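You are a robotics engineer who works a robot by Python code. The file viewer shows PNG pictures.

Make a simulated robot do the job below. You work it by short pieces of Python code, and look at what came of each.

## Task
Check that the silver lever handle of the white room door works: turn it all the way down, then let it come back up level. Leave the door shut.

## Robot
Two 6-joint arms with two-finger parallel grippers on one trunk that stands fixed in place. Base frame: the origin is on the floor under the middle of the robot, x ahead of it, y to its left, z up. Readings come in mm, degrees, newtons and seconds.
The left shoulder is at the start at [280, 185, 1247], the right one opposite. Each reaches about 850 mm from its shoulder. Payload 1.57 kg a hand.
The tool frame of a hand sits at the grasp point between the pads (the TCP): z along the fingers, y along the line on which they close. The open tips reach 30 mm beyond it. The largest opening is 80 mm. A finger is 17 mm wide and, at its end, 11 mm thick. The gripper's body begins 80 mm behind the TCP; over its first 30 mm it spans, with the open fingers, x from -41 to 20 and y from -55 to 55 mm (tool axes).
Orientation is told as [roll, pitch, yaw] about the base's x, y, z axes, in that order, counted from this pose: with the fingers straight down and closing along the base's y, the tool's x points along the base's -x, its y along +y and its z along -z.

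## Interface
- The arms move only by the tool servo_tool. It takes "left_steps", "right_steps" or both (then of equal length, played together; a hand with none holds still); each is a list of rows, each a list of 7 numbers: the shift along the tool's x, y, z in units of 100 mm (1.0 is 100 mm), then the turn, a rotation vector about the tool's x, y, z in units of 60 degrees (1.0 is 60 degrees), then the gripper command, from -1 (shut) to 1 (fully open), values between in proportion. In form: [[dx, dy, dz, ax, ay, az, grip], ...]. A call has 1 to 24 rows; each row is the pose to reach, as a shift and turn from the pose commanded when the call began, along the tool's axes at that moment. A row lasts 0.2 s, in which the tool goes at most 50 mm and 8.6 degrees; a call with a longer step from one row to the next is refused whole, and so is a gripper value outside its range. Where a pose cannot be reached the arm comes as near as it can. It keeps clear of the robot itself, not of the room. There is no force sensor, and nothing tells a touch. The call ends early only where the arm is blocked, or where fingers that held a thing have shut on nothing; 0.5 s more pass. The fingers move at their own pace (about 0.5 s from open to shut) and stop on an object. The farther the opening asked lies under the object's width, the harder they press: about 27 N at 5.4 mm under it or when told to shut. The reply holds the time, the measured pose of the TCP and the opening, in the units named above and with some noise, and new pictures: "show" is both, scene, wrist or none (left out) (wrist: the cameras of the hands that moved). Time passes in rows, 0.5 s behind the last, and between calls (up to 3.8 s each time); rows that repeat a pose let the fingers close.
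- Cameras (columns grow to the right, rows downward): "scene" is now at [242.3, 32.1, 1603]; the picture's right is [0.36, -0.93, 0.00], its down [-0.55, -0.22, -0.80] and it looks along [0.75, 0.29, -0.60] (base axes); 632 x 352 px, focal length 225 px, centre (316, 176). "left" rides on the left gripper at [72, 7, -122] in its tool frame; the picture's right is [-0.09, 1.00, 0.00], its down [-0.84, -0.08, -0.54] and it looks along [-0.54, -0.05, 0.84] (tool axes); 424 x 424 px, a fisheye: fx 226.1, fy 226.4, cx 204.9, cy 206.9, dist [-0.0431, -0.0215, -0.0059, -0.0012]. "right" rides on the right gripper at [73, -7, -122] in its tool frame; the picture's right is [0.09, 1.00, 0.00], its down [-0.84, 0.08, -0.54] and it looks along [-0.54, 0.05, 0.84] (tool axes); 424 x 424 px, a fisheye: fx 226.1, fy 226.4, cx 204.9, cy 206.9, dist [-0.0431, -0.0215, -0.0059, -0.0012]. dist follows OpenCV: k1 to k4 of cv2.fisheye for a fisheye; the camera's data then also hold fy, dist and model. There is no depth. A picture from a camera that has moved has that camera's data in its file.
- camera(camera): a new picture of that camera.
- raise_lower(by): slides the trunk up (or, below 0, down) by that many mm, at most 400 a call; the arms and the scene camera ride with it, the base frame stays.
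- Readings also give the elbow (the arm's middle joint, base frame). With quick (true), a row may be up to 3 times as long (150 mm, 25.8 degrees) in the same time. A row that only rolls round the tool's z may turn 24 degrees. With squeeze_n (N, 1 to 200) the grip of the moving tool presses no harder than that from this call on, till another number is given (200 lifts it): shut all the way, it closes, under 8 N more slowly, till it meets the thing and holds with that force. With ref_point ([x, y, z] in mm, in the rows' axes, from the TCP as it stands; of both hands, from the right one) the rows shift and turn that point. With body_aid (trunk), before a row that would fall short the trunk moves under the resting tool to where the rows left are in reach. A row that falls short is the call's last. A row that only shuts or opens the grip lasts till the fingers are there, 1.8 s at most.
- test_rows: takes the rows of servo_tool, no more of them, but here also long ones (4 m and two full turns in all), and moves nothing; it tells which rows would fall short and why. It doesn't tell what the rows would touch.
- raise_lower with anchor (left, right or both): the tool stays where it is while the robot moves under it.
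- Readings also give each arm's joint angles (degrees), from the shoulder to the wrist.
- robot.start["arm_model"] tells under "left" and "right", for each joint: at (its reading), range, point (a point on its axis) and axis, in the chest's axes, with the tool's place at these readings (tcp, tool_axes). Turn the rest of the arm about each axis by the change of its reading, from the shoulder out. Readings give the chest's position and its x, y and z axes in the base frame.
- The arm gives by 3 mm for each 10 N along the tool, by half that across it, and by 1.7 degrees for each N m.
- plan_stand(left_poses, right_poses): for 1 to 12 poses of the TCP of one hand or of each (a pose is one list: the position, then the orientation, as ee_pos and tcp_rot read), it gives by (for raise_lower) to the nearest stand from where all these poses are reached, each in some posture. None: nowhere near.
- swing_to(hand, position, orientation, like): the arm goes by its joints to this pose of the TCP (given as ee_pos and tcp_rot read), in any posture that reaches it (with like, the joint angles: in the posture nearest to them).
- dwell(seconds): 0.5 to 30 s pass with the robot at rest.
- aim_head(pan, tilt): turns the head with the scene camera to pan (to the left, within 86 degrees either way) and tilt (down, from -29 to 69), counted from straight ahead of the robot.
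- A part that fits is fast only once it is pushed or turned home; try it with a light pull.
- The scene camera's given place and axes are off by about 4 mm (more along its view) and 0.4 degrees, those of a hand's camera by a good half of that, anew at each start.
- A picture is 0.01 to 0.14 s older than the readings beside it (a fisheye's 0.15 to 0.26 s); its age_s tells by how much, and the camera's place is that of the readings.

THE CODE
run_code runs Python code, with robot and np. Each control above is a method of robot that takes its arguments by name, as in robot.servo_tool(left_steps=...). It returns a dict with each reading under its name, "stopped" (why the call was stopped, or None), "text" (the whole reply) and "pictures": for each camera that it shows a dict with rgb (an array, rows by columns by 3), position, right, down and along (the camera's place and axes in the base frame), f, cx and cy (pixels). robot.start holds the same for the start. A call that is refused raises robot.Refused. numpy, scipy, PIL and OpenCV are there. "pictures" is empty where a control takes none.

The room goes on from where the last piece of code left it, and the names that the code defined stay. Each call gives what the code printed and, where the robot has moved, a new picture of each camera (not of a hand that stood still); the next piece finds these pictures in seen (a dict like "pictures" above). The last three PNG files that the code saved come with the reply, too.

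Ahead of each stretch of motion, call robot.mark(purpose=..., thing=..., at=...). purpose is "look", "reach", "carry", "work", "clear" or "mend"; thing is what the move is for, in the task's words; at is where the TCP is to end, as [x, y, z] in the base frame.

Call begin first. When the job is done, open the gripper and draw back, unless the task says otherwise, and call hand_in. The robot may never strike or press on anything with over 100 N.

Request:
begin()

```text
The code runs in /workdir/runs/start0.
time: 0.0
left_ee_pos: [429.2, 373.7, 1261.2]
left_tcp_rot: [0.0, 0.0, 0.0]
left_finger_gap: 80.2
left_joint angles: [51.6, -13.0, 0.0, 127.5, 0.0, 65.5, -51.6]
left_elbow: [254.8, 155.7, 1576.3]
right_ee_pos: [600.9, -69.1, 1231.4]
right_tcp_rot: [0.0, 0.0, 0.0]
right_finger_gap: 80.1
right_joint angles: [-19.9, 6.3, 0.0, 113.4, 0.0, 60.4, 19.9]
right_elbow: [345.4, -159.6, 1567.8]
trunk travel left (down, up): [-842.0, 148.0]
chest position: [279.7, -0.3, 1246.8]
chest axes: [[1.0, 0.0, -0.0001], [0.0, 1.0, 0.0], [0.0001, 0.0, 1.0]]
head pan, tilt: [21.3, 36.5]
at 0 s; pictures: scene, right, left
```

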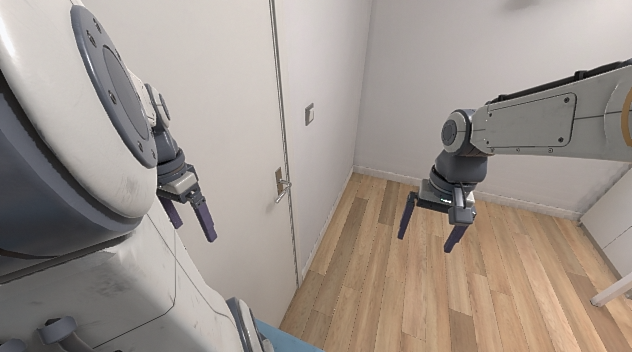

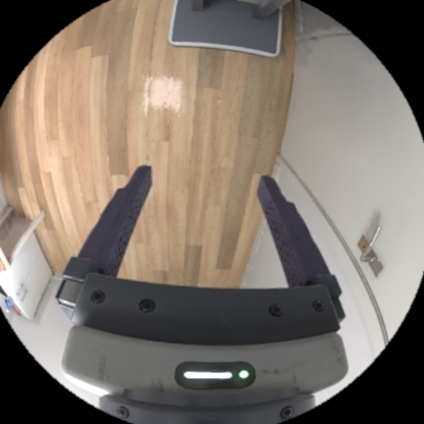

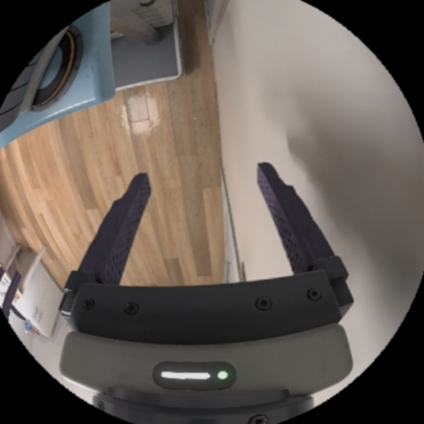

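```python
import cv2, json
from PIL import Image
s=robot.start
for k,v in s.items():
    if k not in('pictures','text'): print(k,v)
for k,p in s['pictures'].items():
    print(k,{a:b for a,b in p.items() if a!='rgb'})
def zoom(rgb,box,f,name):
    x0,y0,x1,y1=box
    im=cv2.resize(np.ascontiguousarray(rgb[y0:y1,x0:x1]),None,fx=f,fy=f,interpolation=cv2.INTER_CUBIC)
    Image.fromarray(im).save(name)
P=s['pictures']
zoom(P['scene']['rgb'],(250,145,320,225),12,'a.png')
zoom(P['right']['rgb'],(335,205,405,290),12,'b.png')
zoom(P['scene']['rgb'],(0,0,632,352),2.4,'c.png')
```

```text
stopped None
time 0.0
left_ee_pos [429.2, 373.7, 1261.2]
left_tcp_rot [0.0, 0.0, 0.0]
left_finger_gap 80.2
left_joint angles [51.6, -13.0, 0.0, 127.5, 0.0, 65.5, -51.6]
left_elbow [254.8, 155.7, 1576.3]
right_ee_pos [600.9, -69.1, 1231.4]
right_tcp_rot [0.0, 0.0, 0.0]
right_finger_gap 80.1
right_joint angles [-19.9, 6.3, 0.0, 113.4, 0.0, 60.4, 19.9]
right_elbow [345.4, -159.6, 1567.8]
trunk travel left (down, up) [-842.0, 148.0]
chest position [279.7, -0.3, 1246.8]
chest axes [[1.0, 0.0, -0.0001], [0.0, 1.0, 0.0], [0.0001, 0.0, 1.0]]
head pan, tilt [21.3, 36.5]
arm_model {'left': {'at': [51.59, -13.0, 0.0, 127.49, -0.01, 65.51, -51.58], 'range': [[-112.0, 112.0], [-18.0, 155.0], [0.0, 0.0], [2.0, 147.0], [-164.0, 164.0], [-115.0, 115.0], [-172.0, 172.0]], 'point': [[-0.1, 185.0, -99.9], [-0.1, 185.0, 0.1], [-13.9, 167.6, 96.2], [-24.6, 154.1, 328.3], [37.3, 232.1, 321.9], [149.3, 373.4, 239.8], [149.3, 373.4, 169.8]], 'axis': [[-0.0001, 0.0, 1.0], [-0.7836, 0.6213, 0.0], [0.0, 0.0, 0.0], [-0.7836, 0.6213, 0.0], [-0.5654, -0.7131, 0.4145], [-0.7835, 0.6214, 0.0001], [0.0001, 0.0, 1.0]], 'slides': [False, False, False, False, False, False, False], 'tcp': [149.3, 373.4, 14.8], 'tool_axes': [[-1.0,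 0.0, 0.0001], [0.0, 1.0, 0.0], [-0.0001, 0.0, -1.0]]}, 'right': {'at': [-19.88, 6.28, 0.0, 113.36, -0.01, 60.35, 19.88], 'range': [[-112.0, 112.0], [-18.0, 155.0], [0.0, 0.0], [2.0, 147.0], [-164.0, 164.0], [-115.0, 115.0], [-172.0, 172.0]], 'point': [[-0.1, -185.0, -99.9], [-0.1, -185.0, 0.1], [10.1, -181.4, 98.1], [66.9, -160.8, 322.9], [159.6, -127.3, 307.6], [321.6, -68.7, 209.6], [321.6, -68.7, 139.6]], 'axis': [[0.0001, 0.0, -1.0], [-0.34, 0.9404, 0.0], [0.0, 0.0, 0.0], [-0.34, 0.9404, 0.0], [0.8174, 0.2956, -0.4945], [-0.3401, 0.9404, -0.0001], [0.0002, 0.0, -1.0]], 'slides': [False, False, False, False, False, False, False], 'tcp': [321.6, -68.7, -15.4], 'tool_axes': [[-1.0, 0.0, -0.0002], [0.0, 1.0, 0.0], [0.0002, 0.0, -1.0]]}}
scene {'position': array([ 242.3,   32.1, 1603. ]), 'right': array([ 0.364 , -0.9314,  0.    ]), 'down': array([-0.5546, -0.2167, -0.8034]), 'along': array([ 0.7483,  0.2924, -0.5955]), 'f': 225.0, 'cx': 316.0, 'cy': 176.0, 'age_s': 0.137}
right {'position': array([ 531. ,  -74.6, 1353.2]), 'right': array([-9.230e-02,  9.958e-01,  2.000e-04]), 'down': array([0.8366, 0.0774, 0.5425]), 'along': array([ 0.5401,  0.0502, -0.8401]), 'f': 226.1, 'cx': 204.9, 'cy': 206.9, 'fy': 226.4, 'dist': array([-0.0431, -0.0215, -0.0059, -0.0012]), 'model': 'fisheye', 'age_s': 0.227}
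left {'position': array([ 358.1,  380. , 1384.5]), 'right': array([ 0.0917,  0.9958, -0.001 ]), 'down': array([ 0.8373, -0.0765,  0.5413]), 'along': array([ 0.539 , -0.0505, -0.8408]), 'f': 226.1, 'cx': 204.9, 'cy': 206.9, 'fy': 226.4, 'dist': array([-0.0431, -0.0215, -0.0059, -0.0012]), 'model': 'fisheye', 'age_s': 0.17}
at 0 s; pictures: a.png, b.png, c.png
```

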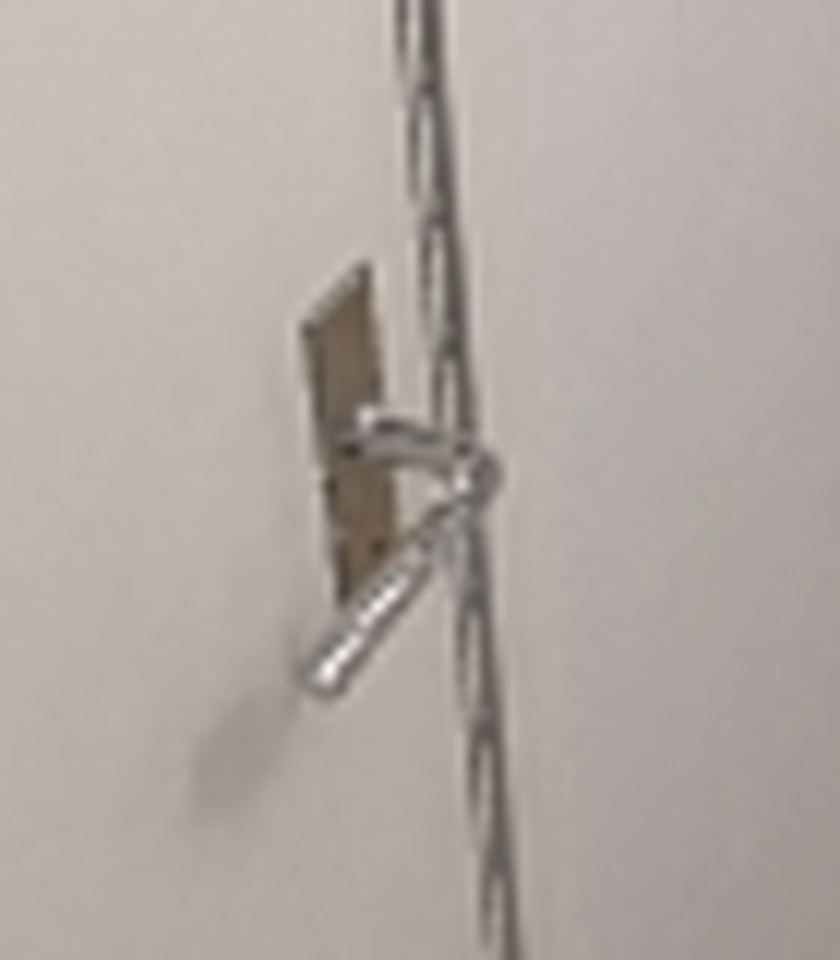

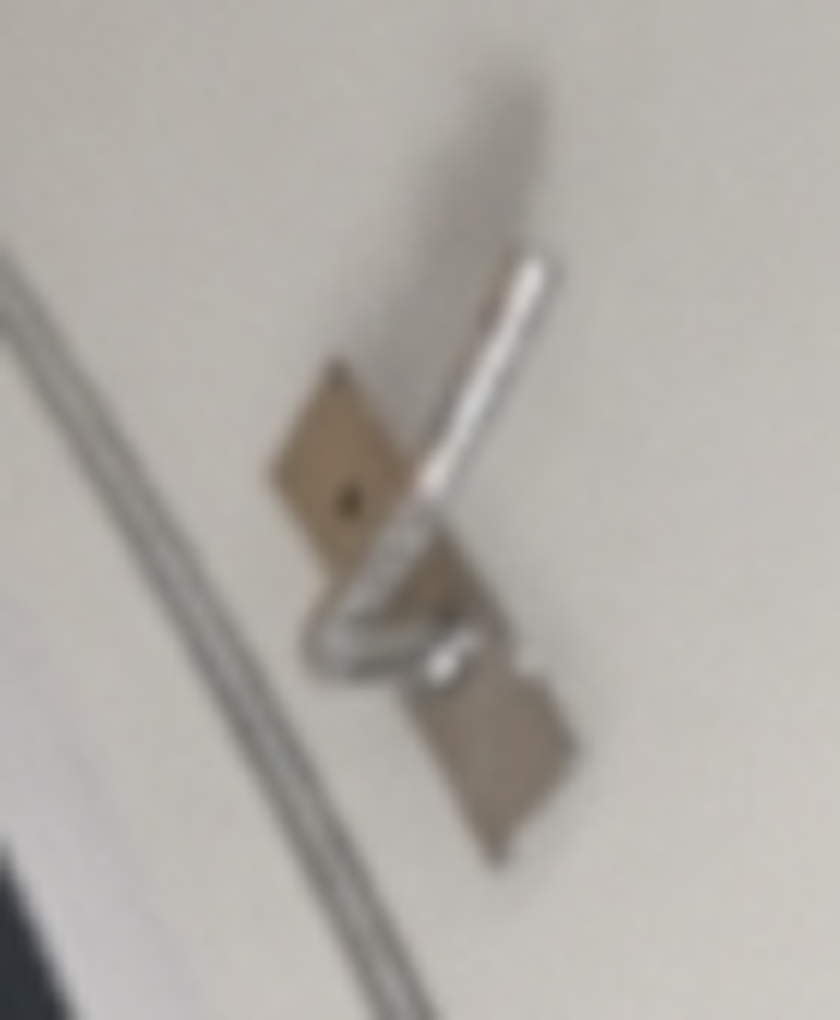

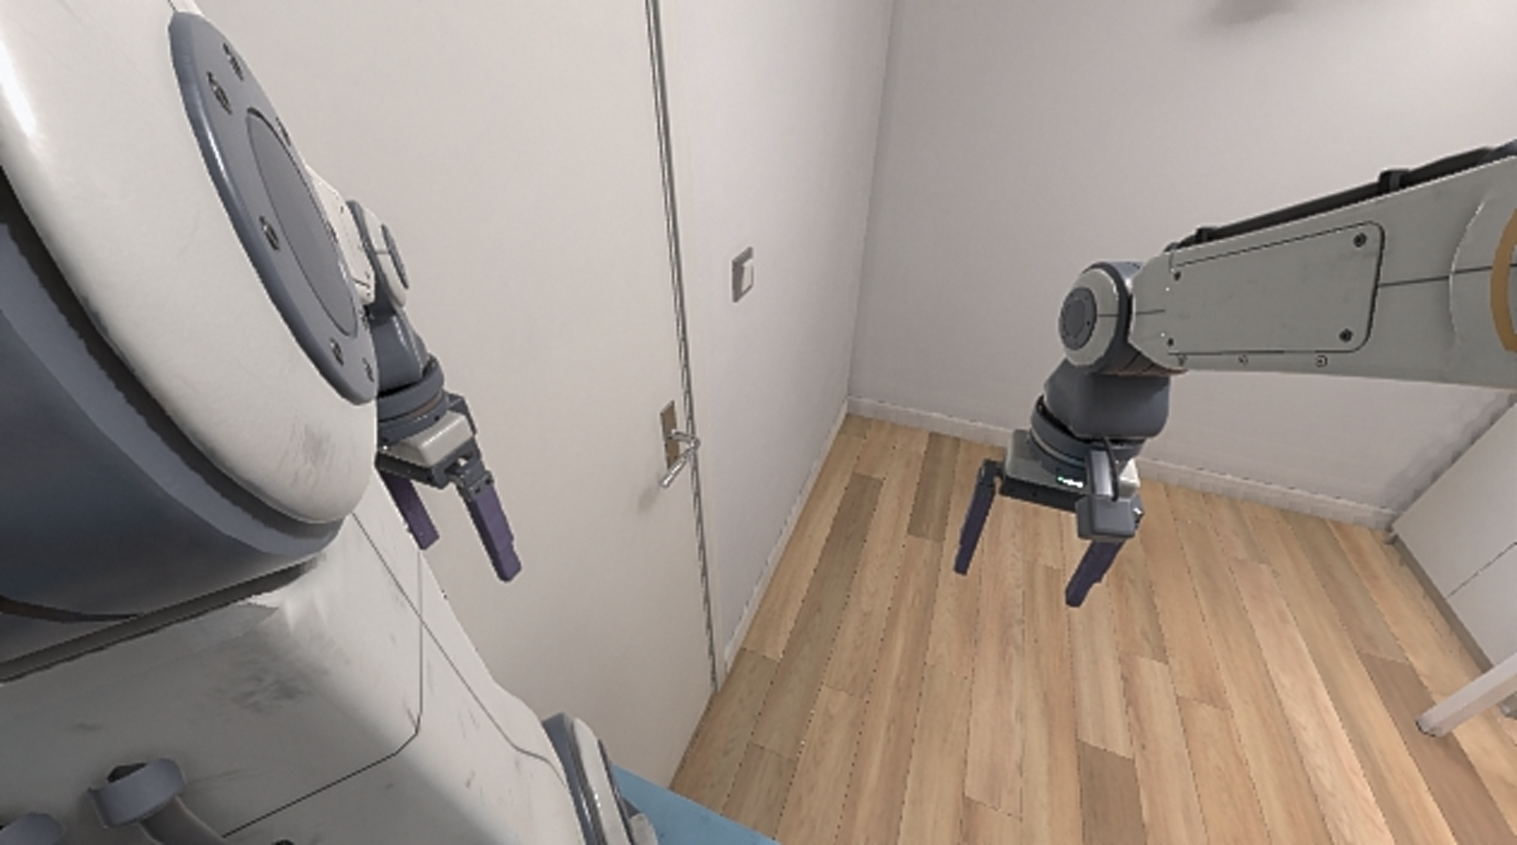

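```python
from scipy.spatial.transform import Rotation as Rot
np.set_printoptions(precision=3,suppress=True,linewidth=150)
def ray(p,u,v):
    if p.get('model')=='fisheye':
        K=np.array([[p['f'],0,p['cx']],[0,p['fy'],p['cy']],[0,0,1.]])
        xd=(u-p['cx'])/p['f']; yd=(v-p['cy'])/p['fy']; td=np.hypot(xd,yd); k=p['dist']; t=td
        for i in range(50):
            g=t*(1+k[0]*t**2+k[1]*t**4+k[2]*t**6+k[3]*t**8)-td
            dg=1+3*k[0]*t**2+5*k[1]*t**4+7*k[2]*t**6+9*k[3]*t**8
            t-=g/dg
        c=np.array([np.sin(t)*xd/td,np.sin(t)*yd/td,np.cos(t)])
    else:
        c=np.array([(u-p['cx'])/p['f'],(v-p['cy'])/p['f'],1])
    d=c[0]*np.array(p['right'])+c[1]*np.array(p['down'])+c[2]*np.array(p['along'])
    return np.array(p['position'],float),d/np.linalg.norm(d)
def proj(p,X):
    X=np.atleast_2d(np.array(X,float))-p['position']
    x,y,z=X@p['right'],X@p['down'],X@p['along']
    if p.get('model')=='fisheye':
        r=np.hypot(x,y); t=np.arctan2(r,z);k=p['dist']
        td=t*(1+k[0]*t**2+k[1]*t**4+k[2]*t**6+k[3]*t**8)
        return np.c_[p['cx']+p['f']*td*x/r,p['cy']+p['fy']*td*y/r]
    return np.c_[p['cx']+p['f']*x/z,p['cy']+p['f']*y/z]
def tri(rays):
    A=np.zeros((3,3));b=np.zeros(3)
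    for o,d in rays:
        M=np.eye(3)-np.outer(d,d);A+=M;b+=M@o
    X=np.linalg.solve(A,b)
    return X,[round(float(np.linalg.norm(np.cross(X-o,d))),1) for o,d in rays]
def zp(box,f,x,y,off=0.0): return box[0]+x/f-off, box[1]+y/f-off
pts={'tip':((322,680),(535,265)),'bend':((480,470),(328,648)),'base':((358,432),(455,650)),'pl_top_far':((368,258),(497,872)),'pl_top_near':((302,325),(583,750)),'pl_bot_near':((340,622),(338,352)),'key':((378,548),(349,502))}
for off in (0,0.5):
  for k,(a,b) in pts.items():
    print(k,*tri([ray(P['scene'],*zp((250,145),12,*a,off)),ray(P['right'],*zp((335,205),12,*b,off))]))
for u,v in [(716,692),(672,785),(848,412),(728,680)]:
    o,d=ray(P['scene'],u/2.4,v/2.4); print(o-d*o[2]/d[2])
```

```text
tip [ 763.843  393.114 1024.399] [1.5, 1.5]
bend [ 872.348  392.744 1027.224] [1.6, 1.6]
base [ 869.247  437.151 1034.128] [0.9, 0.9]
pl_top_far [ 896.11   442.863 1086.245] [2.3, 2.3]
pl_top_near [ 856.827  446.025 1084.321] [1.7, 1.7]
pl_bot_near [861.789 451.249 939.146] [8.0, 8.0]
key [875.566 439.183 974.43 ] [2.5, 2.5]
tip [ 767.538  398.036 1019.791] [3.1, 3.1]
bend [ 878.499  398.906 1021.425] [3.2, 3.2]
base [ 875.363  443.85  1028.368] [2.6, 2.6]
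pl_top_far [ 902.853  449.856 1080.929] [3.9, 3.9]
pl_top_near [ 862.64   452.629 1079.305] [3.2, 3.2]
pl_bot_near [867.048 457.392 932.97 ] [10.0, 10.0]
key [881.678 445.863 967.974] [4.3, 4.3]
[954.575 446.026   0.   ]
[690.95  450.041   0.   ]
[2506.786  424.623    0.   ]
[1001.     427.564    0.   ]
at 0 s; pictures: none, as the robot has not moved
```

```python
R0=np.diag([-1.,1,-1])
def rpy2R(r): return Rot.from_euler('xyz',r,degrees=True).as_matrix()@R0
def R2rpy(R): return Rot.from_matrix(R@R0.T).as_euler('xyz',degrees=True)
Rg=rpy2R([90,0,0]); print(Rg)
piv=np.array([875,395,1023.]); g=np.array([795,392,1023.])
def turned(th,g=g,piv=piv,Rg=Rg,ax=np.array([0,-1.,0])):
    Q=Rot.from_rotvec(np.radians(th)*ax).as_matrix()
    return piv+Q@(g-piv),Q@Rg
poses=[[795,300,1023,90,0,0]]+[list(map(float,np.r_[turned(t)[0],R2rpy(turned(t)[1])])) for t in (0,30,45,60,75)]
print(poses)
print(robot.plan_stand(left_poses=poses)['text'])
M=s['arm_model']['left']
def fk(q):
    T=np.eye(4);out=[]
    for i in range(7):
        a=np.array(M['axis'][i]);p=np.array(M['point'][i])
        out.append((T@np.r_[p,1])[:3])
        Q=Rot.from_rotvec(a*np.radians(q[i]-M['at'][i])).as_matrix()
        A=np.eye(4);A[:3,:3]=Q;A[:3,3]=p-Q@p;T=T@A
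    return (T@np.r_[M['tcp'],1])[:3],T[:3,:3]@np.array(M['tool_axes']).T,np.array(out)
from scipy.optimize import least_squares
idx=[0,1,3,4,5,6]
def ik(p,R,chest,q0):
    def f(x):
        q=np.zeros(7);q[idx]=x;pp,RR,_=fk(q)
        return np.r_[pp+chest-p,200*Rot.from_matrix(RR@R.T).as_rotvec()]
    rg=np.array(M['range'])[idx]
    r=least_squares(f,np.clip(np.array(q0)[idx],rg[:,0]+.01,rg[:,1]-.01),bounds=(rg[:,0],rg[:,1]))
    q=np.zeros(7);q[idx]=r.x;return q,np.linalg.norm(r.fun)
for dz in (0,-100,-150,-200):
    ch=np.array(s['chest position'])+[0,0,dz]; print(dz)
    q=np.array(M['at']);p0=np.array(s['left_ee_pos'])+[0,0,dz]
    for t in np.linspace(0,1,6)[1:]:
        q,e=ik(p0+(np.array([795,300,1023])-p0)*t,rpy2R([90*t,0,0]),ch,q);print('  ',q.round(0),round(e,1))
    for th in (0,30,45,60,75):
        q,e=ik(*turned(th),ch,q);print(th,q.round(0),round(e,1))
zoom(P['left']['rgb'],(0,0,424,424),2.5,'a.png')
zoom(P['right']['rgb'],(0,0,424,424),2.5,'b.png')
```

```text
[[-1.  0.  0.]
 [ 0.  0.  1.]
 [ 0.  1. -0.]]
[[795, 300, 1023, 90, 0, 0], [795.0, 392.0, 1023.0, 89.99999999999999, 0.0, 0.0], [805.717967697245, 392.0, 983.0, 90.0, -30.000000000000004, 6.3611093629270335e-15], [818.4314575050762, 392.0, 966.4314575050762, 89.99999999999997, -45.0, 6.3611093629270335e-15], [835.0, 392.0, 953.717967697245, 90.0, -59.999999999999986, -6.3611093629270335e-15], [854.2944763917983, 392.0, 945.7259338968745, 90.0, -75.0, -6.3611093629270335e-15]]
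by: -300.0
0
   [ 25.  -7.   0. 135. -23.  47. -10.] 0.0
   [  5.  11.   0. 133. -54.  47.  36.] 0.0
   [ -6.  34.   0. 120. -68.  60.  61.] 0.0
   [-11.  58.   0.  98. -73.  78.  66.] 0.0
   [-12.  85.   0.  60. -80.  97.  56.] 0.0
0 [ -2.  83.   0.  65. -88.  91.  58.] 0.0
30 [ -2.  92.   0.  52. -88.  91.  84.] 0.0
45 [ -2.  99.   0.  39. -89.  91.  93.] 0.0
60 [ -2. 112.   0.  13. -89.  91.  95.] 2.8
75 [ -2. 111.   0.  13. -89.  88. 110.] 16.6
-100
   [ 25.  -9.   0. 132. -21.  51. -13.] 0.0
   [  5.   6.   0. 130. -48.  52.  28.] 0.0
   [ -6.  26.   0. 119. -63.  64.  50.] 0.0
   [-11.  47.   0. 101. -71.  80.  58.] 0.0
   [-12.  69.   0.  73. -80.  97.  53.] 0.0
0 [ -2.  68.   0.  77. -88.  91.  54.] 0.0
30 [ -2.  75.   0.  69. -88.  91.  84.] 0.0
45 [ -2.  79.   0.  62. -89.  91.  96.] 0.0
60 [ -2.  85.   0.  52. -89.  91. 107.] 0.0
75 [ -2.  91.   0.  38. -89.  91. 115.] 0.0
-150
   [ 25. -10.   0. 131. -20.  53. -14.] 0.0
   [  5.   3.   0. 128. -46.  55.  24.] 0.0
   [ -6.  22.   0. 118. -61.  67.  45.] 0.0
   [-11.  42.   0. 101. -71.  82.  53.] 0.0
   [-12.  62.   0.  76. -81.  98.  49.] 0.0
0 [ -2.  61.   0.  80. -88.  91.  51.] 0.0
30 [ -2.  68.   0.  74. -88.  91.  82.] 0.0
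45 [ -2.  72.   0.  68. -89.  91.  95.] 0.0
60 [ -2.  77.   0.  59. -89.  91. 106.] 0.0
75 [ -2.  82.   0.  49. -89.  91. 116.] 0.0
-200
   [ 25. -11.   0. 129. -20.  55. -15.] 0.0
   [  5.   1.   0. 126. -44.  58.  20.] 0.0
   [ -6.  18.   0. 116. -59.  69.  40.] 0.0
   [-11.  37.   0. 100. -70.  84.  48.] 0.0
   [-12.  56.   0.  78. -82.  99.  45.] 0.0
0 [ -2.  55.   0.  82. -89.  91.  46.] 0.0
30 [ -2.  61.   0.  77. -89.  91.  78.] 0.0
45 [ -2.  65.   0.  71. -89.  91.  92.] 0.0
60 [ -2.  69.   0.  64. -89.  91. 104.] 0.0
75 [ -2.  74.   0.  55. -89.  91. 114.] 0.0
at 0 s; pictures: scene, a.png, b.png
```

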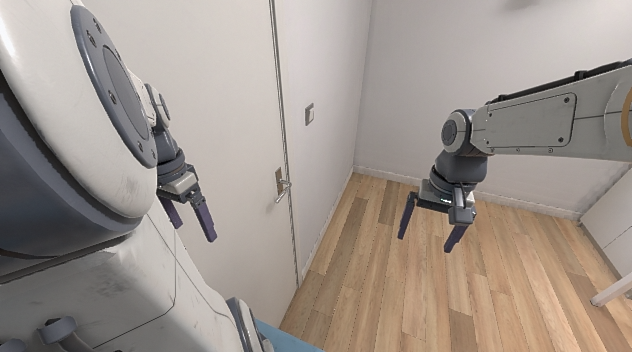

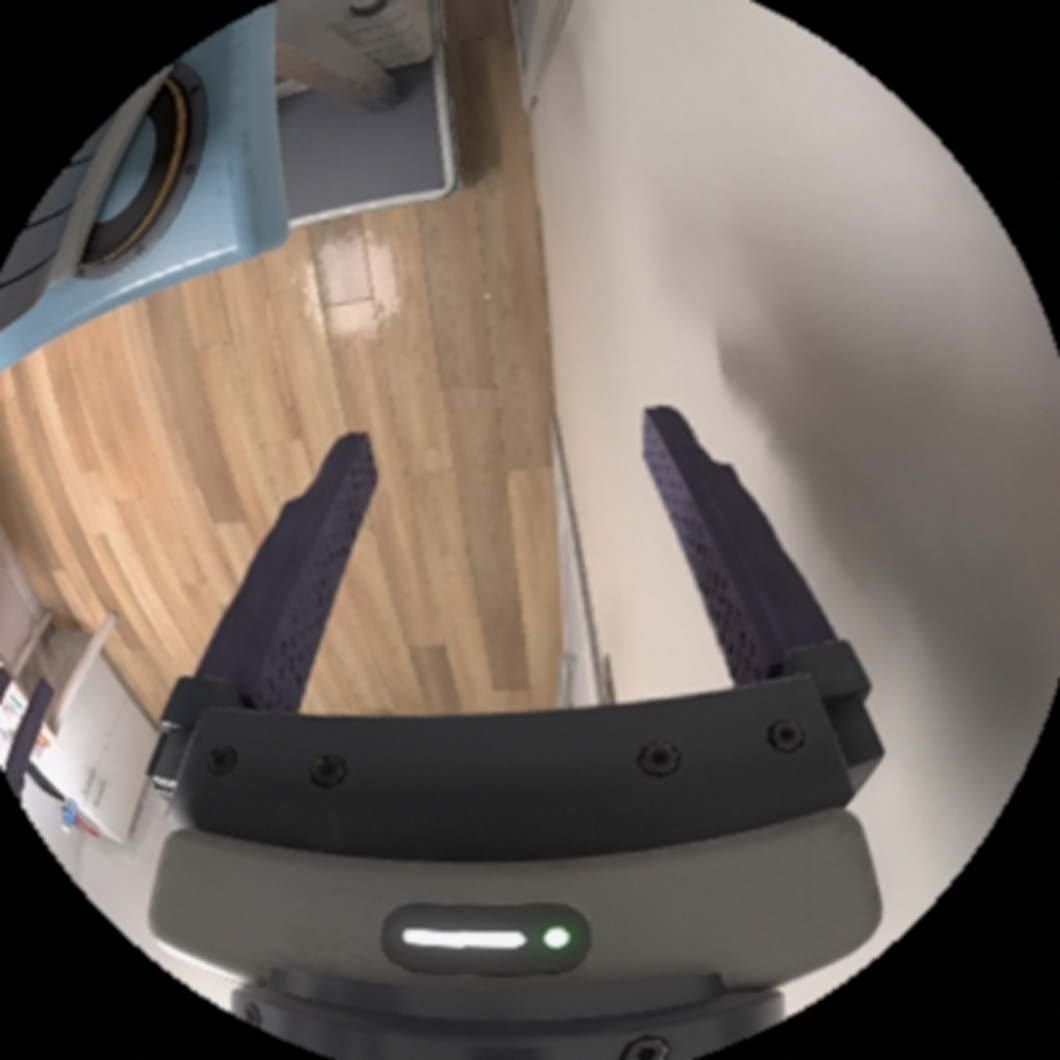

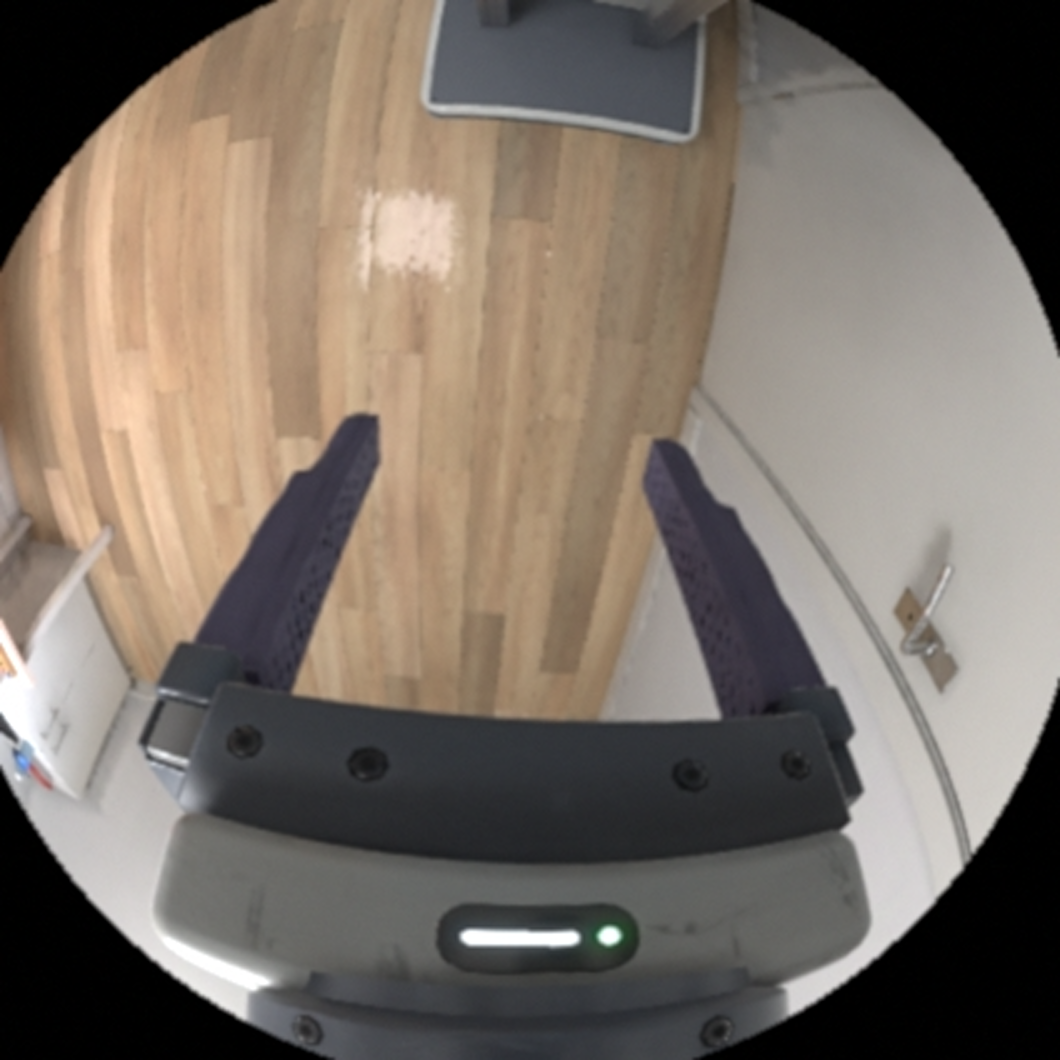

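```python
for u,v in [(536,150),(543,230),(550,320),(554,400)]:
    o,d=ray(P['left'],u/2.5-.5,v/2.5-.5); print('L',o-d*(o[2]-8)/d[2])
for u,v in [(738,130),(731,220),(717,300),(700,375)]:
    o,d=ray(P['right'],u/2.5-.5,v/2.5-.5); print('R',o-d*(o[2]-8)/d[2])
def rows(p0,R0_,poses):
    return [[*map(float,R0_.T@(np.array(p)-p0)/100),*map(float,np.degrees(Rot.from_matrix(R0_.T@R).as_rotvec())/60),float(gr)] for p,R,gr in poses]
for dz in (-150,-200,-250):
    p0=np.array(s['left_ee_pos'])+[0,0,dz]; pre=np.array([795,310,1023.])
    ps=[(p0+(pre-p0)*t,rpy2R([90*t,0,0]),1) for t in np.linspace(0,1,13)[1:]]+[(*turned(t),1) for t in (0,15,30,45,60,70)]
    print(dz,robot.test_rows(left_steps=rows(p0,R0,ps))['text'])
```

```text
L [231.556 442.751   8.   ]
L [439.837 441.092   8.   ]
L [670.944 439.955   8.   ]
L [886.442 435.442   8.   ]
R [234.124 443.18    8.   ]
R [488.759 452.384   8.   ]
R [705.775 450.245   8.   ]
R [912.531 444.941   8.   ]
-150 every row is in reach
-200 every row is in reach
-250 every row is in reach
at 0 s; pictures: scene
```

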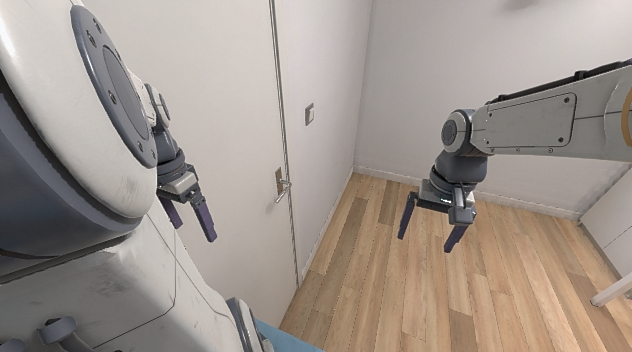

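```python
def ss(n): 
    t=np.linspace(0,1,n+1)[1:]; return t*t*(3-2*t)
def rd(r):
    print({k:r[k] for k in ('time','stopped','left_ee_pos','left_tcp_rot','left_finger_gap','left_joint angles','chest position') if k in r})
robot.mark(purpose="reach",thing="silver lever handle",at=[795,310,1023])
p0=np.array(s['left_ee_pos']); p1=np.array([795,310,1203.])
r1=robot.servo_tool(left_steps=rows(p0,R0,[(p0+(p1-p0)*t,rpy2R([90*t,0,0]),1) for t in ss(17)]),show='both');rd(r1)
if r1['stopped'] is None and np.linalg.norm(np.array(r1['left_ee_pos'])-p1)<8:
    r2=robot.raise_lower(by=-180);rd(r2)
zoom(r1['pictures']['left']['rgb'],(0,0,424,424),2.5,'a.png')
```

```text
{'time': 3.9, 'stopped': None, 'left_ee_pos': [795.2, 309.9, 1204.7], 'left_tcp_rot': [89.9, 0.1, 0.3], 'left_finger_gap': 80.2, 'left_joint angles': [-11.0, 58.4, 0.0, 77.6, -81.7, 97.7, 46.4], 'chest position': [279.7, -0.3, 1246.8]}
{'time': 6.8, 'stopped': None, 'left_ee_pos': [795.6, 309.0, 1024.9], 'left_tcp_rot': [89.9, 0.1, 0.2], 'left_finger_gap': 80.2, 'left_joint angles': [-11.0, 58.3, 0.0, 77.8, -81.7, 97.6, 46.5], 'chest position': [280.0, -0.4, 1067.8]}
at 7 s; pictures: scene, right, left, a.png
```

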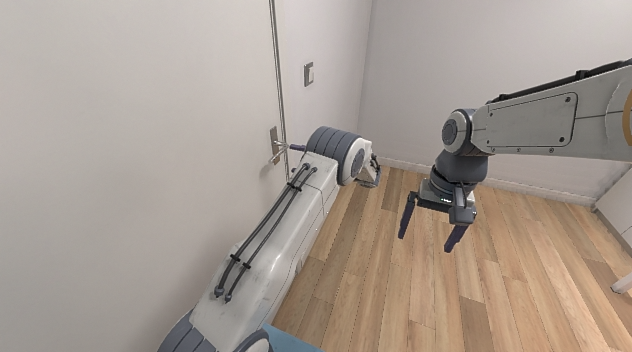

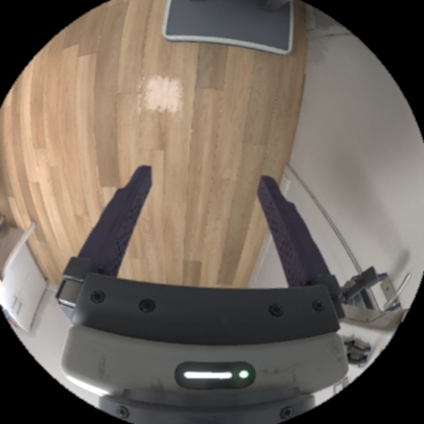

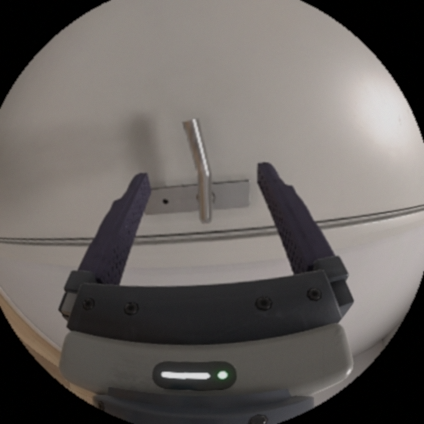

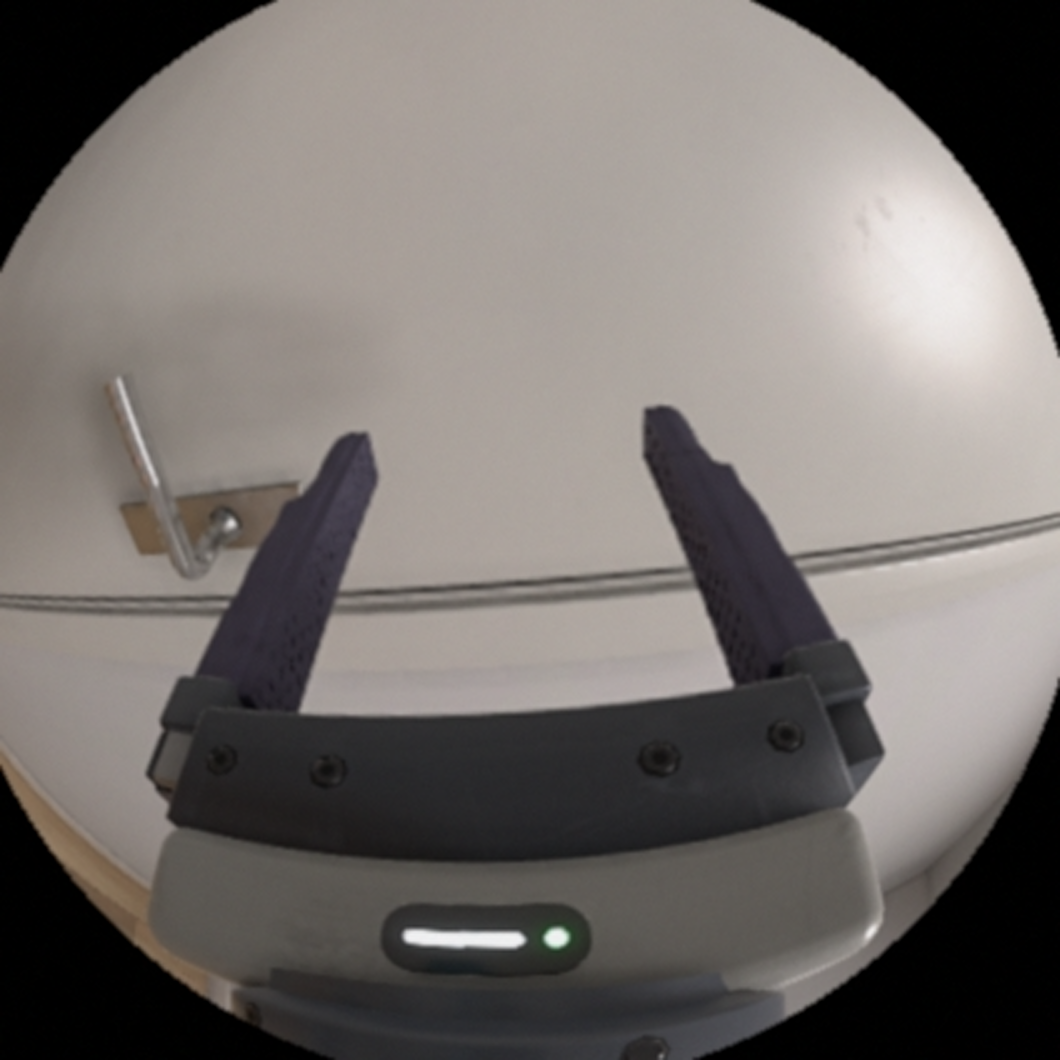

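```python
A=r1['pictures']['left']; B=seen['left']; S2=dict(seen)
zoom(A['rgb'],(30,140,130,240),10,'a.png')
zoom(B['rgb'],(138,110,263,235),8,'b.png')
zoom(S2['scene']['rgb'],(255,115,325,180),12,'c.png')
print({k:v for k,v in A.items() if k!='rgb'});print({k:v for k,v in B.items() if k!='rgb'})
```

```text
{'position': array([ 724.1,  187.2, 1211.2]), 'right': array([0.095, 0.004, 0.996]), 'down': array([ 0.84 , -0.537, -0.077]), 'along': array([ 0.535,  0.843, -0.054]), 'f': 226.1, 'cx': 204.9, 'cy': 206.9, 'fy': 226.4, 'dist': array([-0.043, -0.021, -0.006, -0.001]), 'model': 'fisheye', 'age_s': 0.192}
{'position': array([ 722.7,  188.1, 1031.8]), 'right': array([0.095, 0.004, 0.995]), 'down': array([ 0.839, -0.538, -0.078]), 'along': array([ 0.536,  0.843, -0.054]), 'f': 226.1, 'cx': 204.9, 'cy': 206.9, 'fy': 226.4, 'dist': array([-0.043, -0.021, -0.006, -0.001]), 'model': 'fisheye', 'age_s': 0.163}
at 7 s; pictures: a.png, b.png, c.png
```

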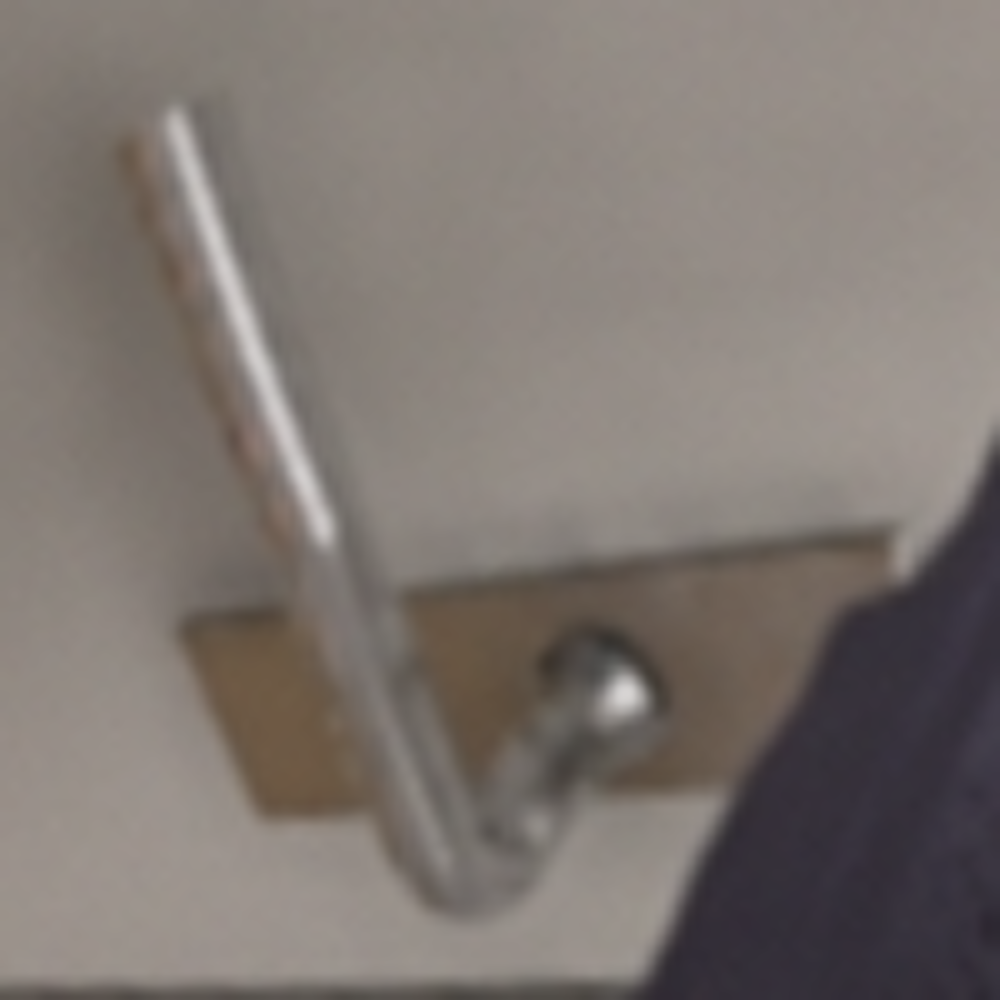

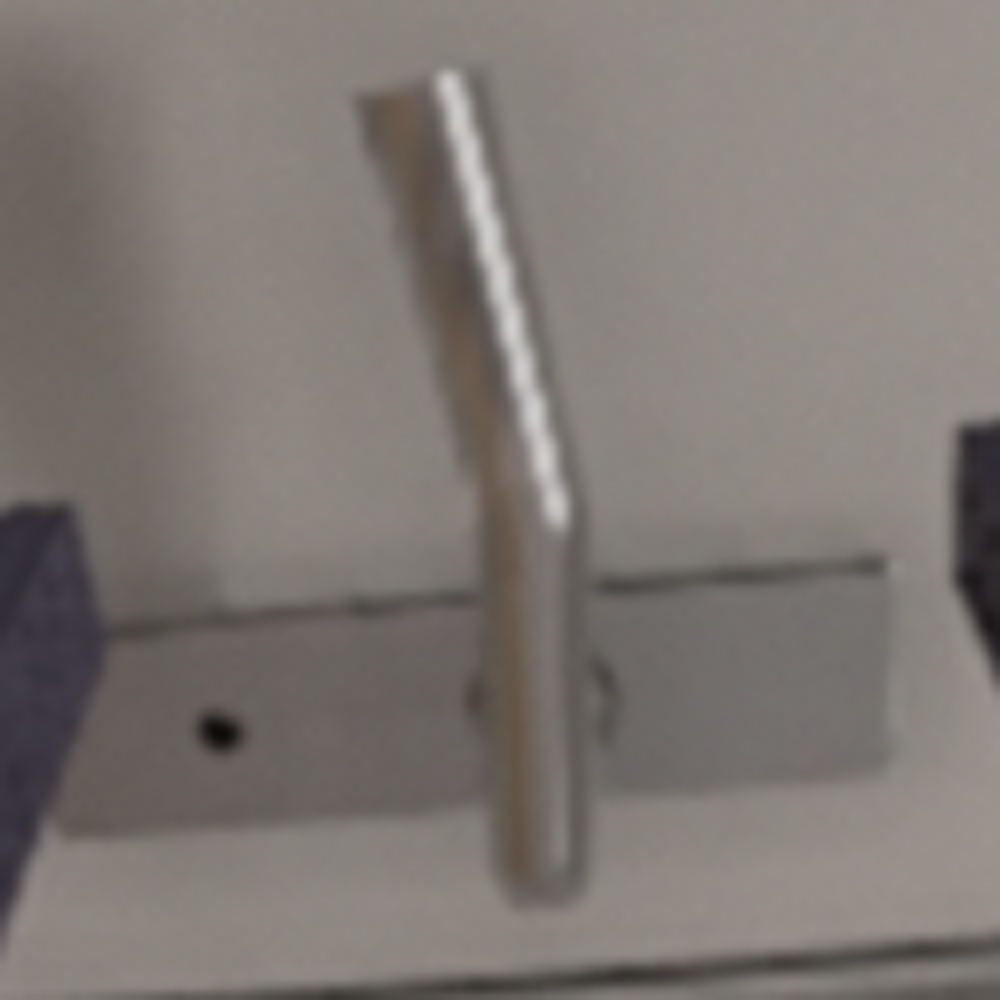

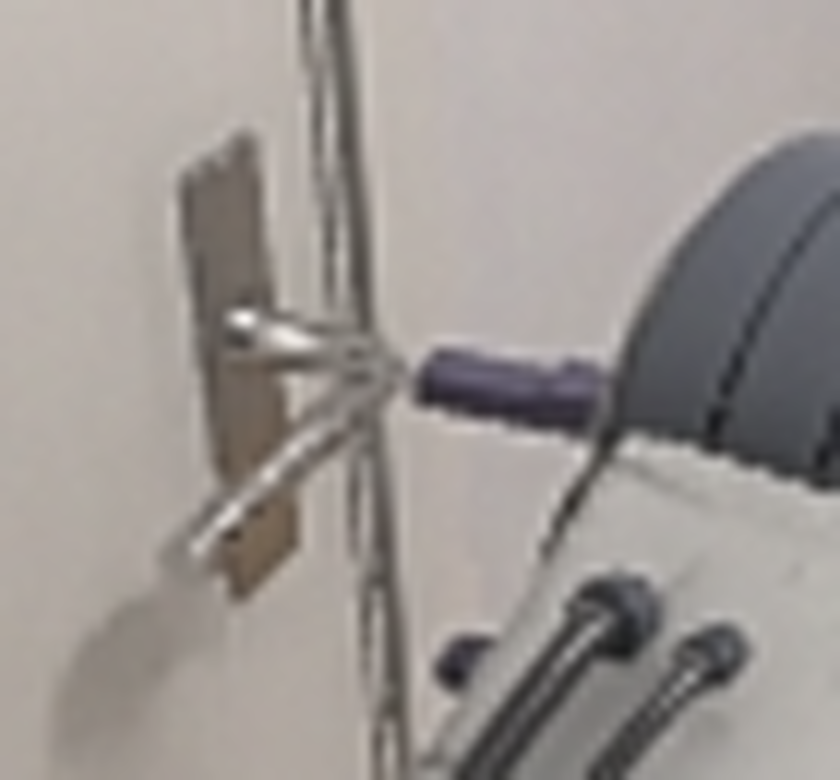

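```python
pts={'tip':((168,122),(422,85)),'kink':((322,545),(530,515)),'bend':((465,865),(542,870)),'base':((603,690),(543,700)),'pl_top_near':((890,537),(885,568))}
for off in (0,0.5):
  for k,(a,b) in pts.items():
    print(k,*tri([ray(A,*zp((30,140),10,*a,off)),ray(B,*zp((138,110),8,*b,off))]))
def ony(p,u,v,y):
    o,d=ray(p,u,v);return o+d*(y-o[1])/d[1]
for y in (440,445):
  for a in [(885,568),(890,772),(55,838),(110,635),(220,732),(470,700),(617,697)]: print('B',ony(B,*zp((138,110),8,*a,.5),y))
  for a in [(180,628),(262,818),(890,537),(720,792)]: print('A',ony(A,*zp((30,140),10,*a,.5),y))
for a in [(358,97),(485,65),(480,600),(587,600)]: print('w',ony(B,*zp((138,110),8,*a,.5),392))
```

```text
tip [ 761.958  400.07  1013.988] [1.2, 1.2]
kink [ 818.758  395.749 1021.4  ] [2.4, 2.4]
bend [ 874.94   401.12  1017.436] [0.4, 0.4]
base [ 876.586  450.325 1017.534] [1.6, 1.6]
pl_top_near [ 856.64   450.861 1075.656] [1.4, 1.4]
tip [ 761.21   399.749 1013.603] [1.1, 1.1]
kink [ 817.993  395.601 1020.958] [2.3, 2.3]
bend [ 874.095  401.09  1016.93 ] [0.4, 0.4]
base [ 875.669  450.305 1016.939] [1.6, 1.6]
pl_top_near [ 855.895  451.027 1075.013] [1.3, 1.3]
B [ 848.901  440.    1073.101]
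B [ 886.886  440.    1074.   ]
B [887.152 440.    930.503]
B [849.071 440.    949.282]
B [868.846 440.    964.053]
B [ 866.803  440.    1005.851]
B [ 868.442  440.    1029.455]
A [851.802 440.    938.611]
A [890.012 440.    938.223]
A [ 851.796  440.    1080.419]
A [ 891.066  440.    1038.055]
B [ 851.406  445.    1073.921]
B [ 890.145  445.    1074.838]
B [890.416 445.    928.493]
B [851.58  445.    947.644]
B [871.747 445.    962.708]
B [ 869.664  445.    1005.336]
B [ 871.334  445.    1029.409]
A [854.327 445.    933.22 ]
A [893.294 445.    932.824]
A [ 854.322  445.    1077.833]
A [ 894.368  445.    1034.631]
w [ 759.32   392.    1006.895]
w [ 757.169  392.    1021.597]
w [ 824.955  392.    1013.718]
w [ 826.216  392.    1027.174]
at 7 s; pictures: none, as the robot has not moved
```

```python
pc=np.array([795.3,309.6,1024.6]); Rc=Rg.copy()
piv=np.array([874,396,1017.3]); g=np.array([793,396,1017.5]); 
Rgr=Rot.from_rotvec(np.radians(7)*np.array([0,-1,0])).as_matrix()@Rg
robot.mark(purpose="reach",thing="silver lever handle",at=list(map(float,g)))
ps=[(pc+(g-pc)*t,Rot.from_rotvec(np.radians(7*t)*np.array([0,-1,0])).as_matrix()@Rg,1-0.9*t) for t in ss(6)]+[(g,Rgr,-1)]
r3=robot.servo_tool(left_steps=rows(pc,Rc,ps),show='both');rd(r3)
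pc,Rc=g.copy(),Rgr.copy()
zoom(r3['pictures']['left']['rgb'],(80,60,330,310),4,'a.png')
zoom(r3['pictures']['scene']['rgb'],(245,110,335,190),10,'b.png')
```

```text
{'time': 8.8, 'stopped': None, 'left_ee_pos': [793.6, 397.4, 1016.4], 'left_tcp_rot': [90.0, -7.4, 0.4], 'left_finger_gap': 16.5, 'left_joint angles': [-1.6, 57.5, 0.0, 81.5, -88.7, 91.2, 56.5], 'chest position': [279.8, -0.5, 1067.9]}
at 9 s; pictures: scene, left, a.png, b.png
```

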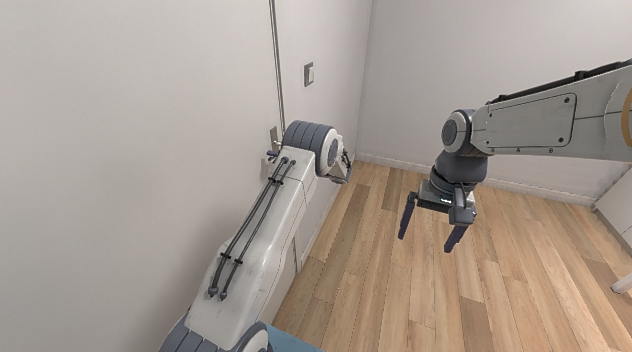

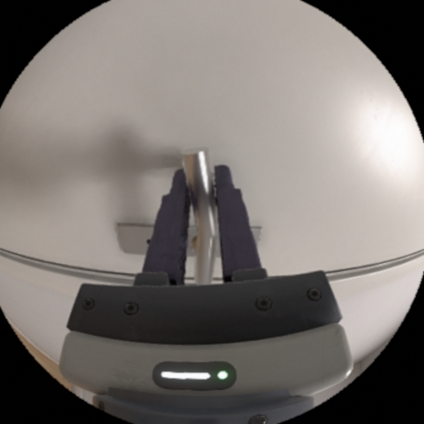

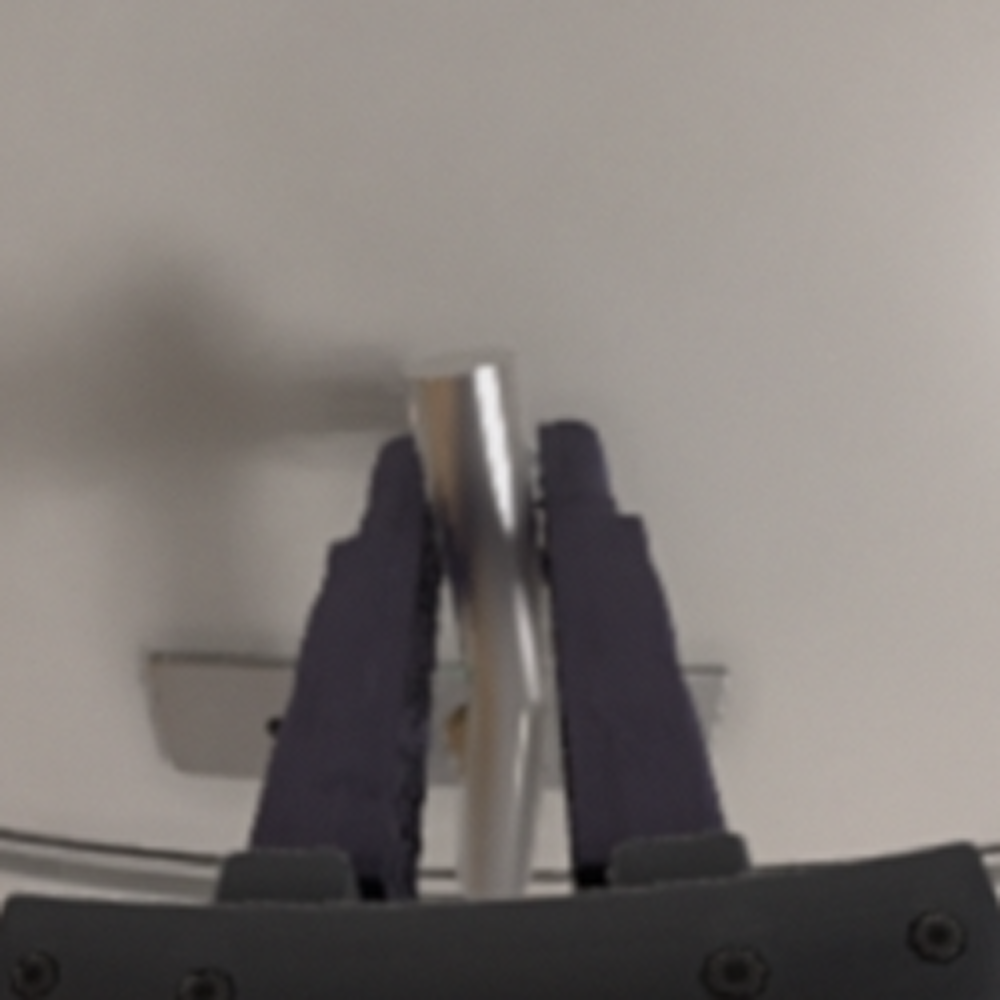

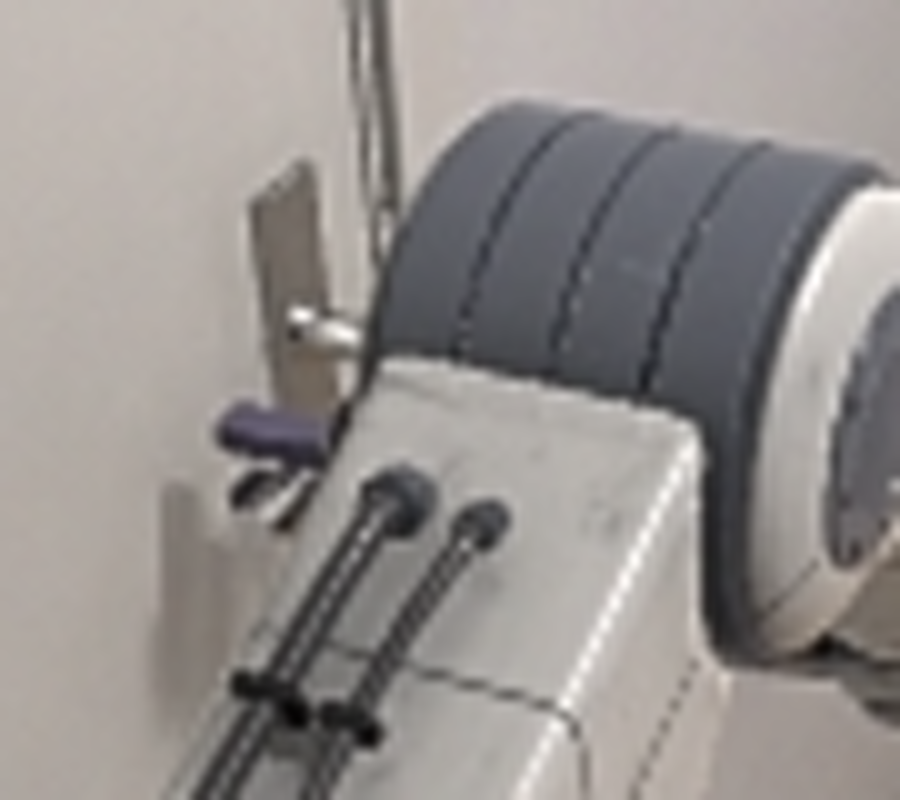

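```python
def T(th): return turned(th,g,piv,Rgr)
def dev(r,th):
    p,R=T(th); pm=np.array(r['left_ee_pos']); Rm=rpy2R(r['left_tcp_rot']); v=pm-piv
    print('cmd',th,'meas angle %.1f'%np.degrees(np.arctan2(-v[2],-v[0])),'r %.1f'%np.hypot(v[0],v[2]),'dev tool',R.T@(pm-p),'rot',np.degrees(Rot.from_matrix(R.T@Rm).as_rotvec()),'gap',r['left_finger_gap'],r['stopped'])
    return R.T@(pm-p)
dev(r3,0)
robot.mark(purpose="work",thing="silver lever handle",at=list(map(float,T(45)[0])))
r4=robot.servo_tool(left_steps=rows(pc,Rc,[(*T(28*t),-1) for t in ss(7)]),show='both');rd(r4);dev(r4,28)
pc,Rc=T(28)
zoom(r4['pictures']['left']['rgb'],(80,60,330,310),4,'a.png')
zoom(r4['pictures']['scene']['rgb'],(245,110,335,190),10,'b.png')
```

```text
cmd 0 meas angle 0.6 r 80.4 dev tool [-0.461 -1.165  1.4  ] rot [-0.05   0.397 -0.4  ] gap 16.5 None
{'time': 10.6, 'stopped': None, 'left_ee_pos': [802.5, 395.1, 981.1], 'left_tcp_rot': [89.9, -35.3, 0.3], 'left_finger_gap': 15.6, 'left_joint angles': [-1.5, 63.5, 0.0, 76.7, -88.6, 91.1, 85.5], 'chest position': [279.8, -0.5, 1067.8]}
cmd 28 meas angle 26.9 r 80.1 dev tool [-1.039  1.287 -0.9  ] rot [-0.073  0.245 -0.3  ] gap 15.6 None
at 11 s; pictures: scene, left, a.png, b.png
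```

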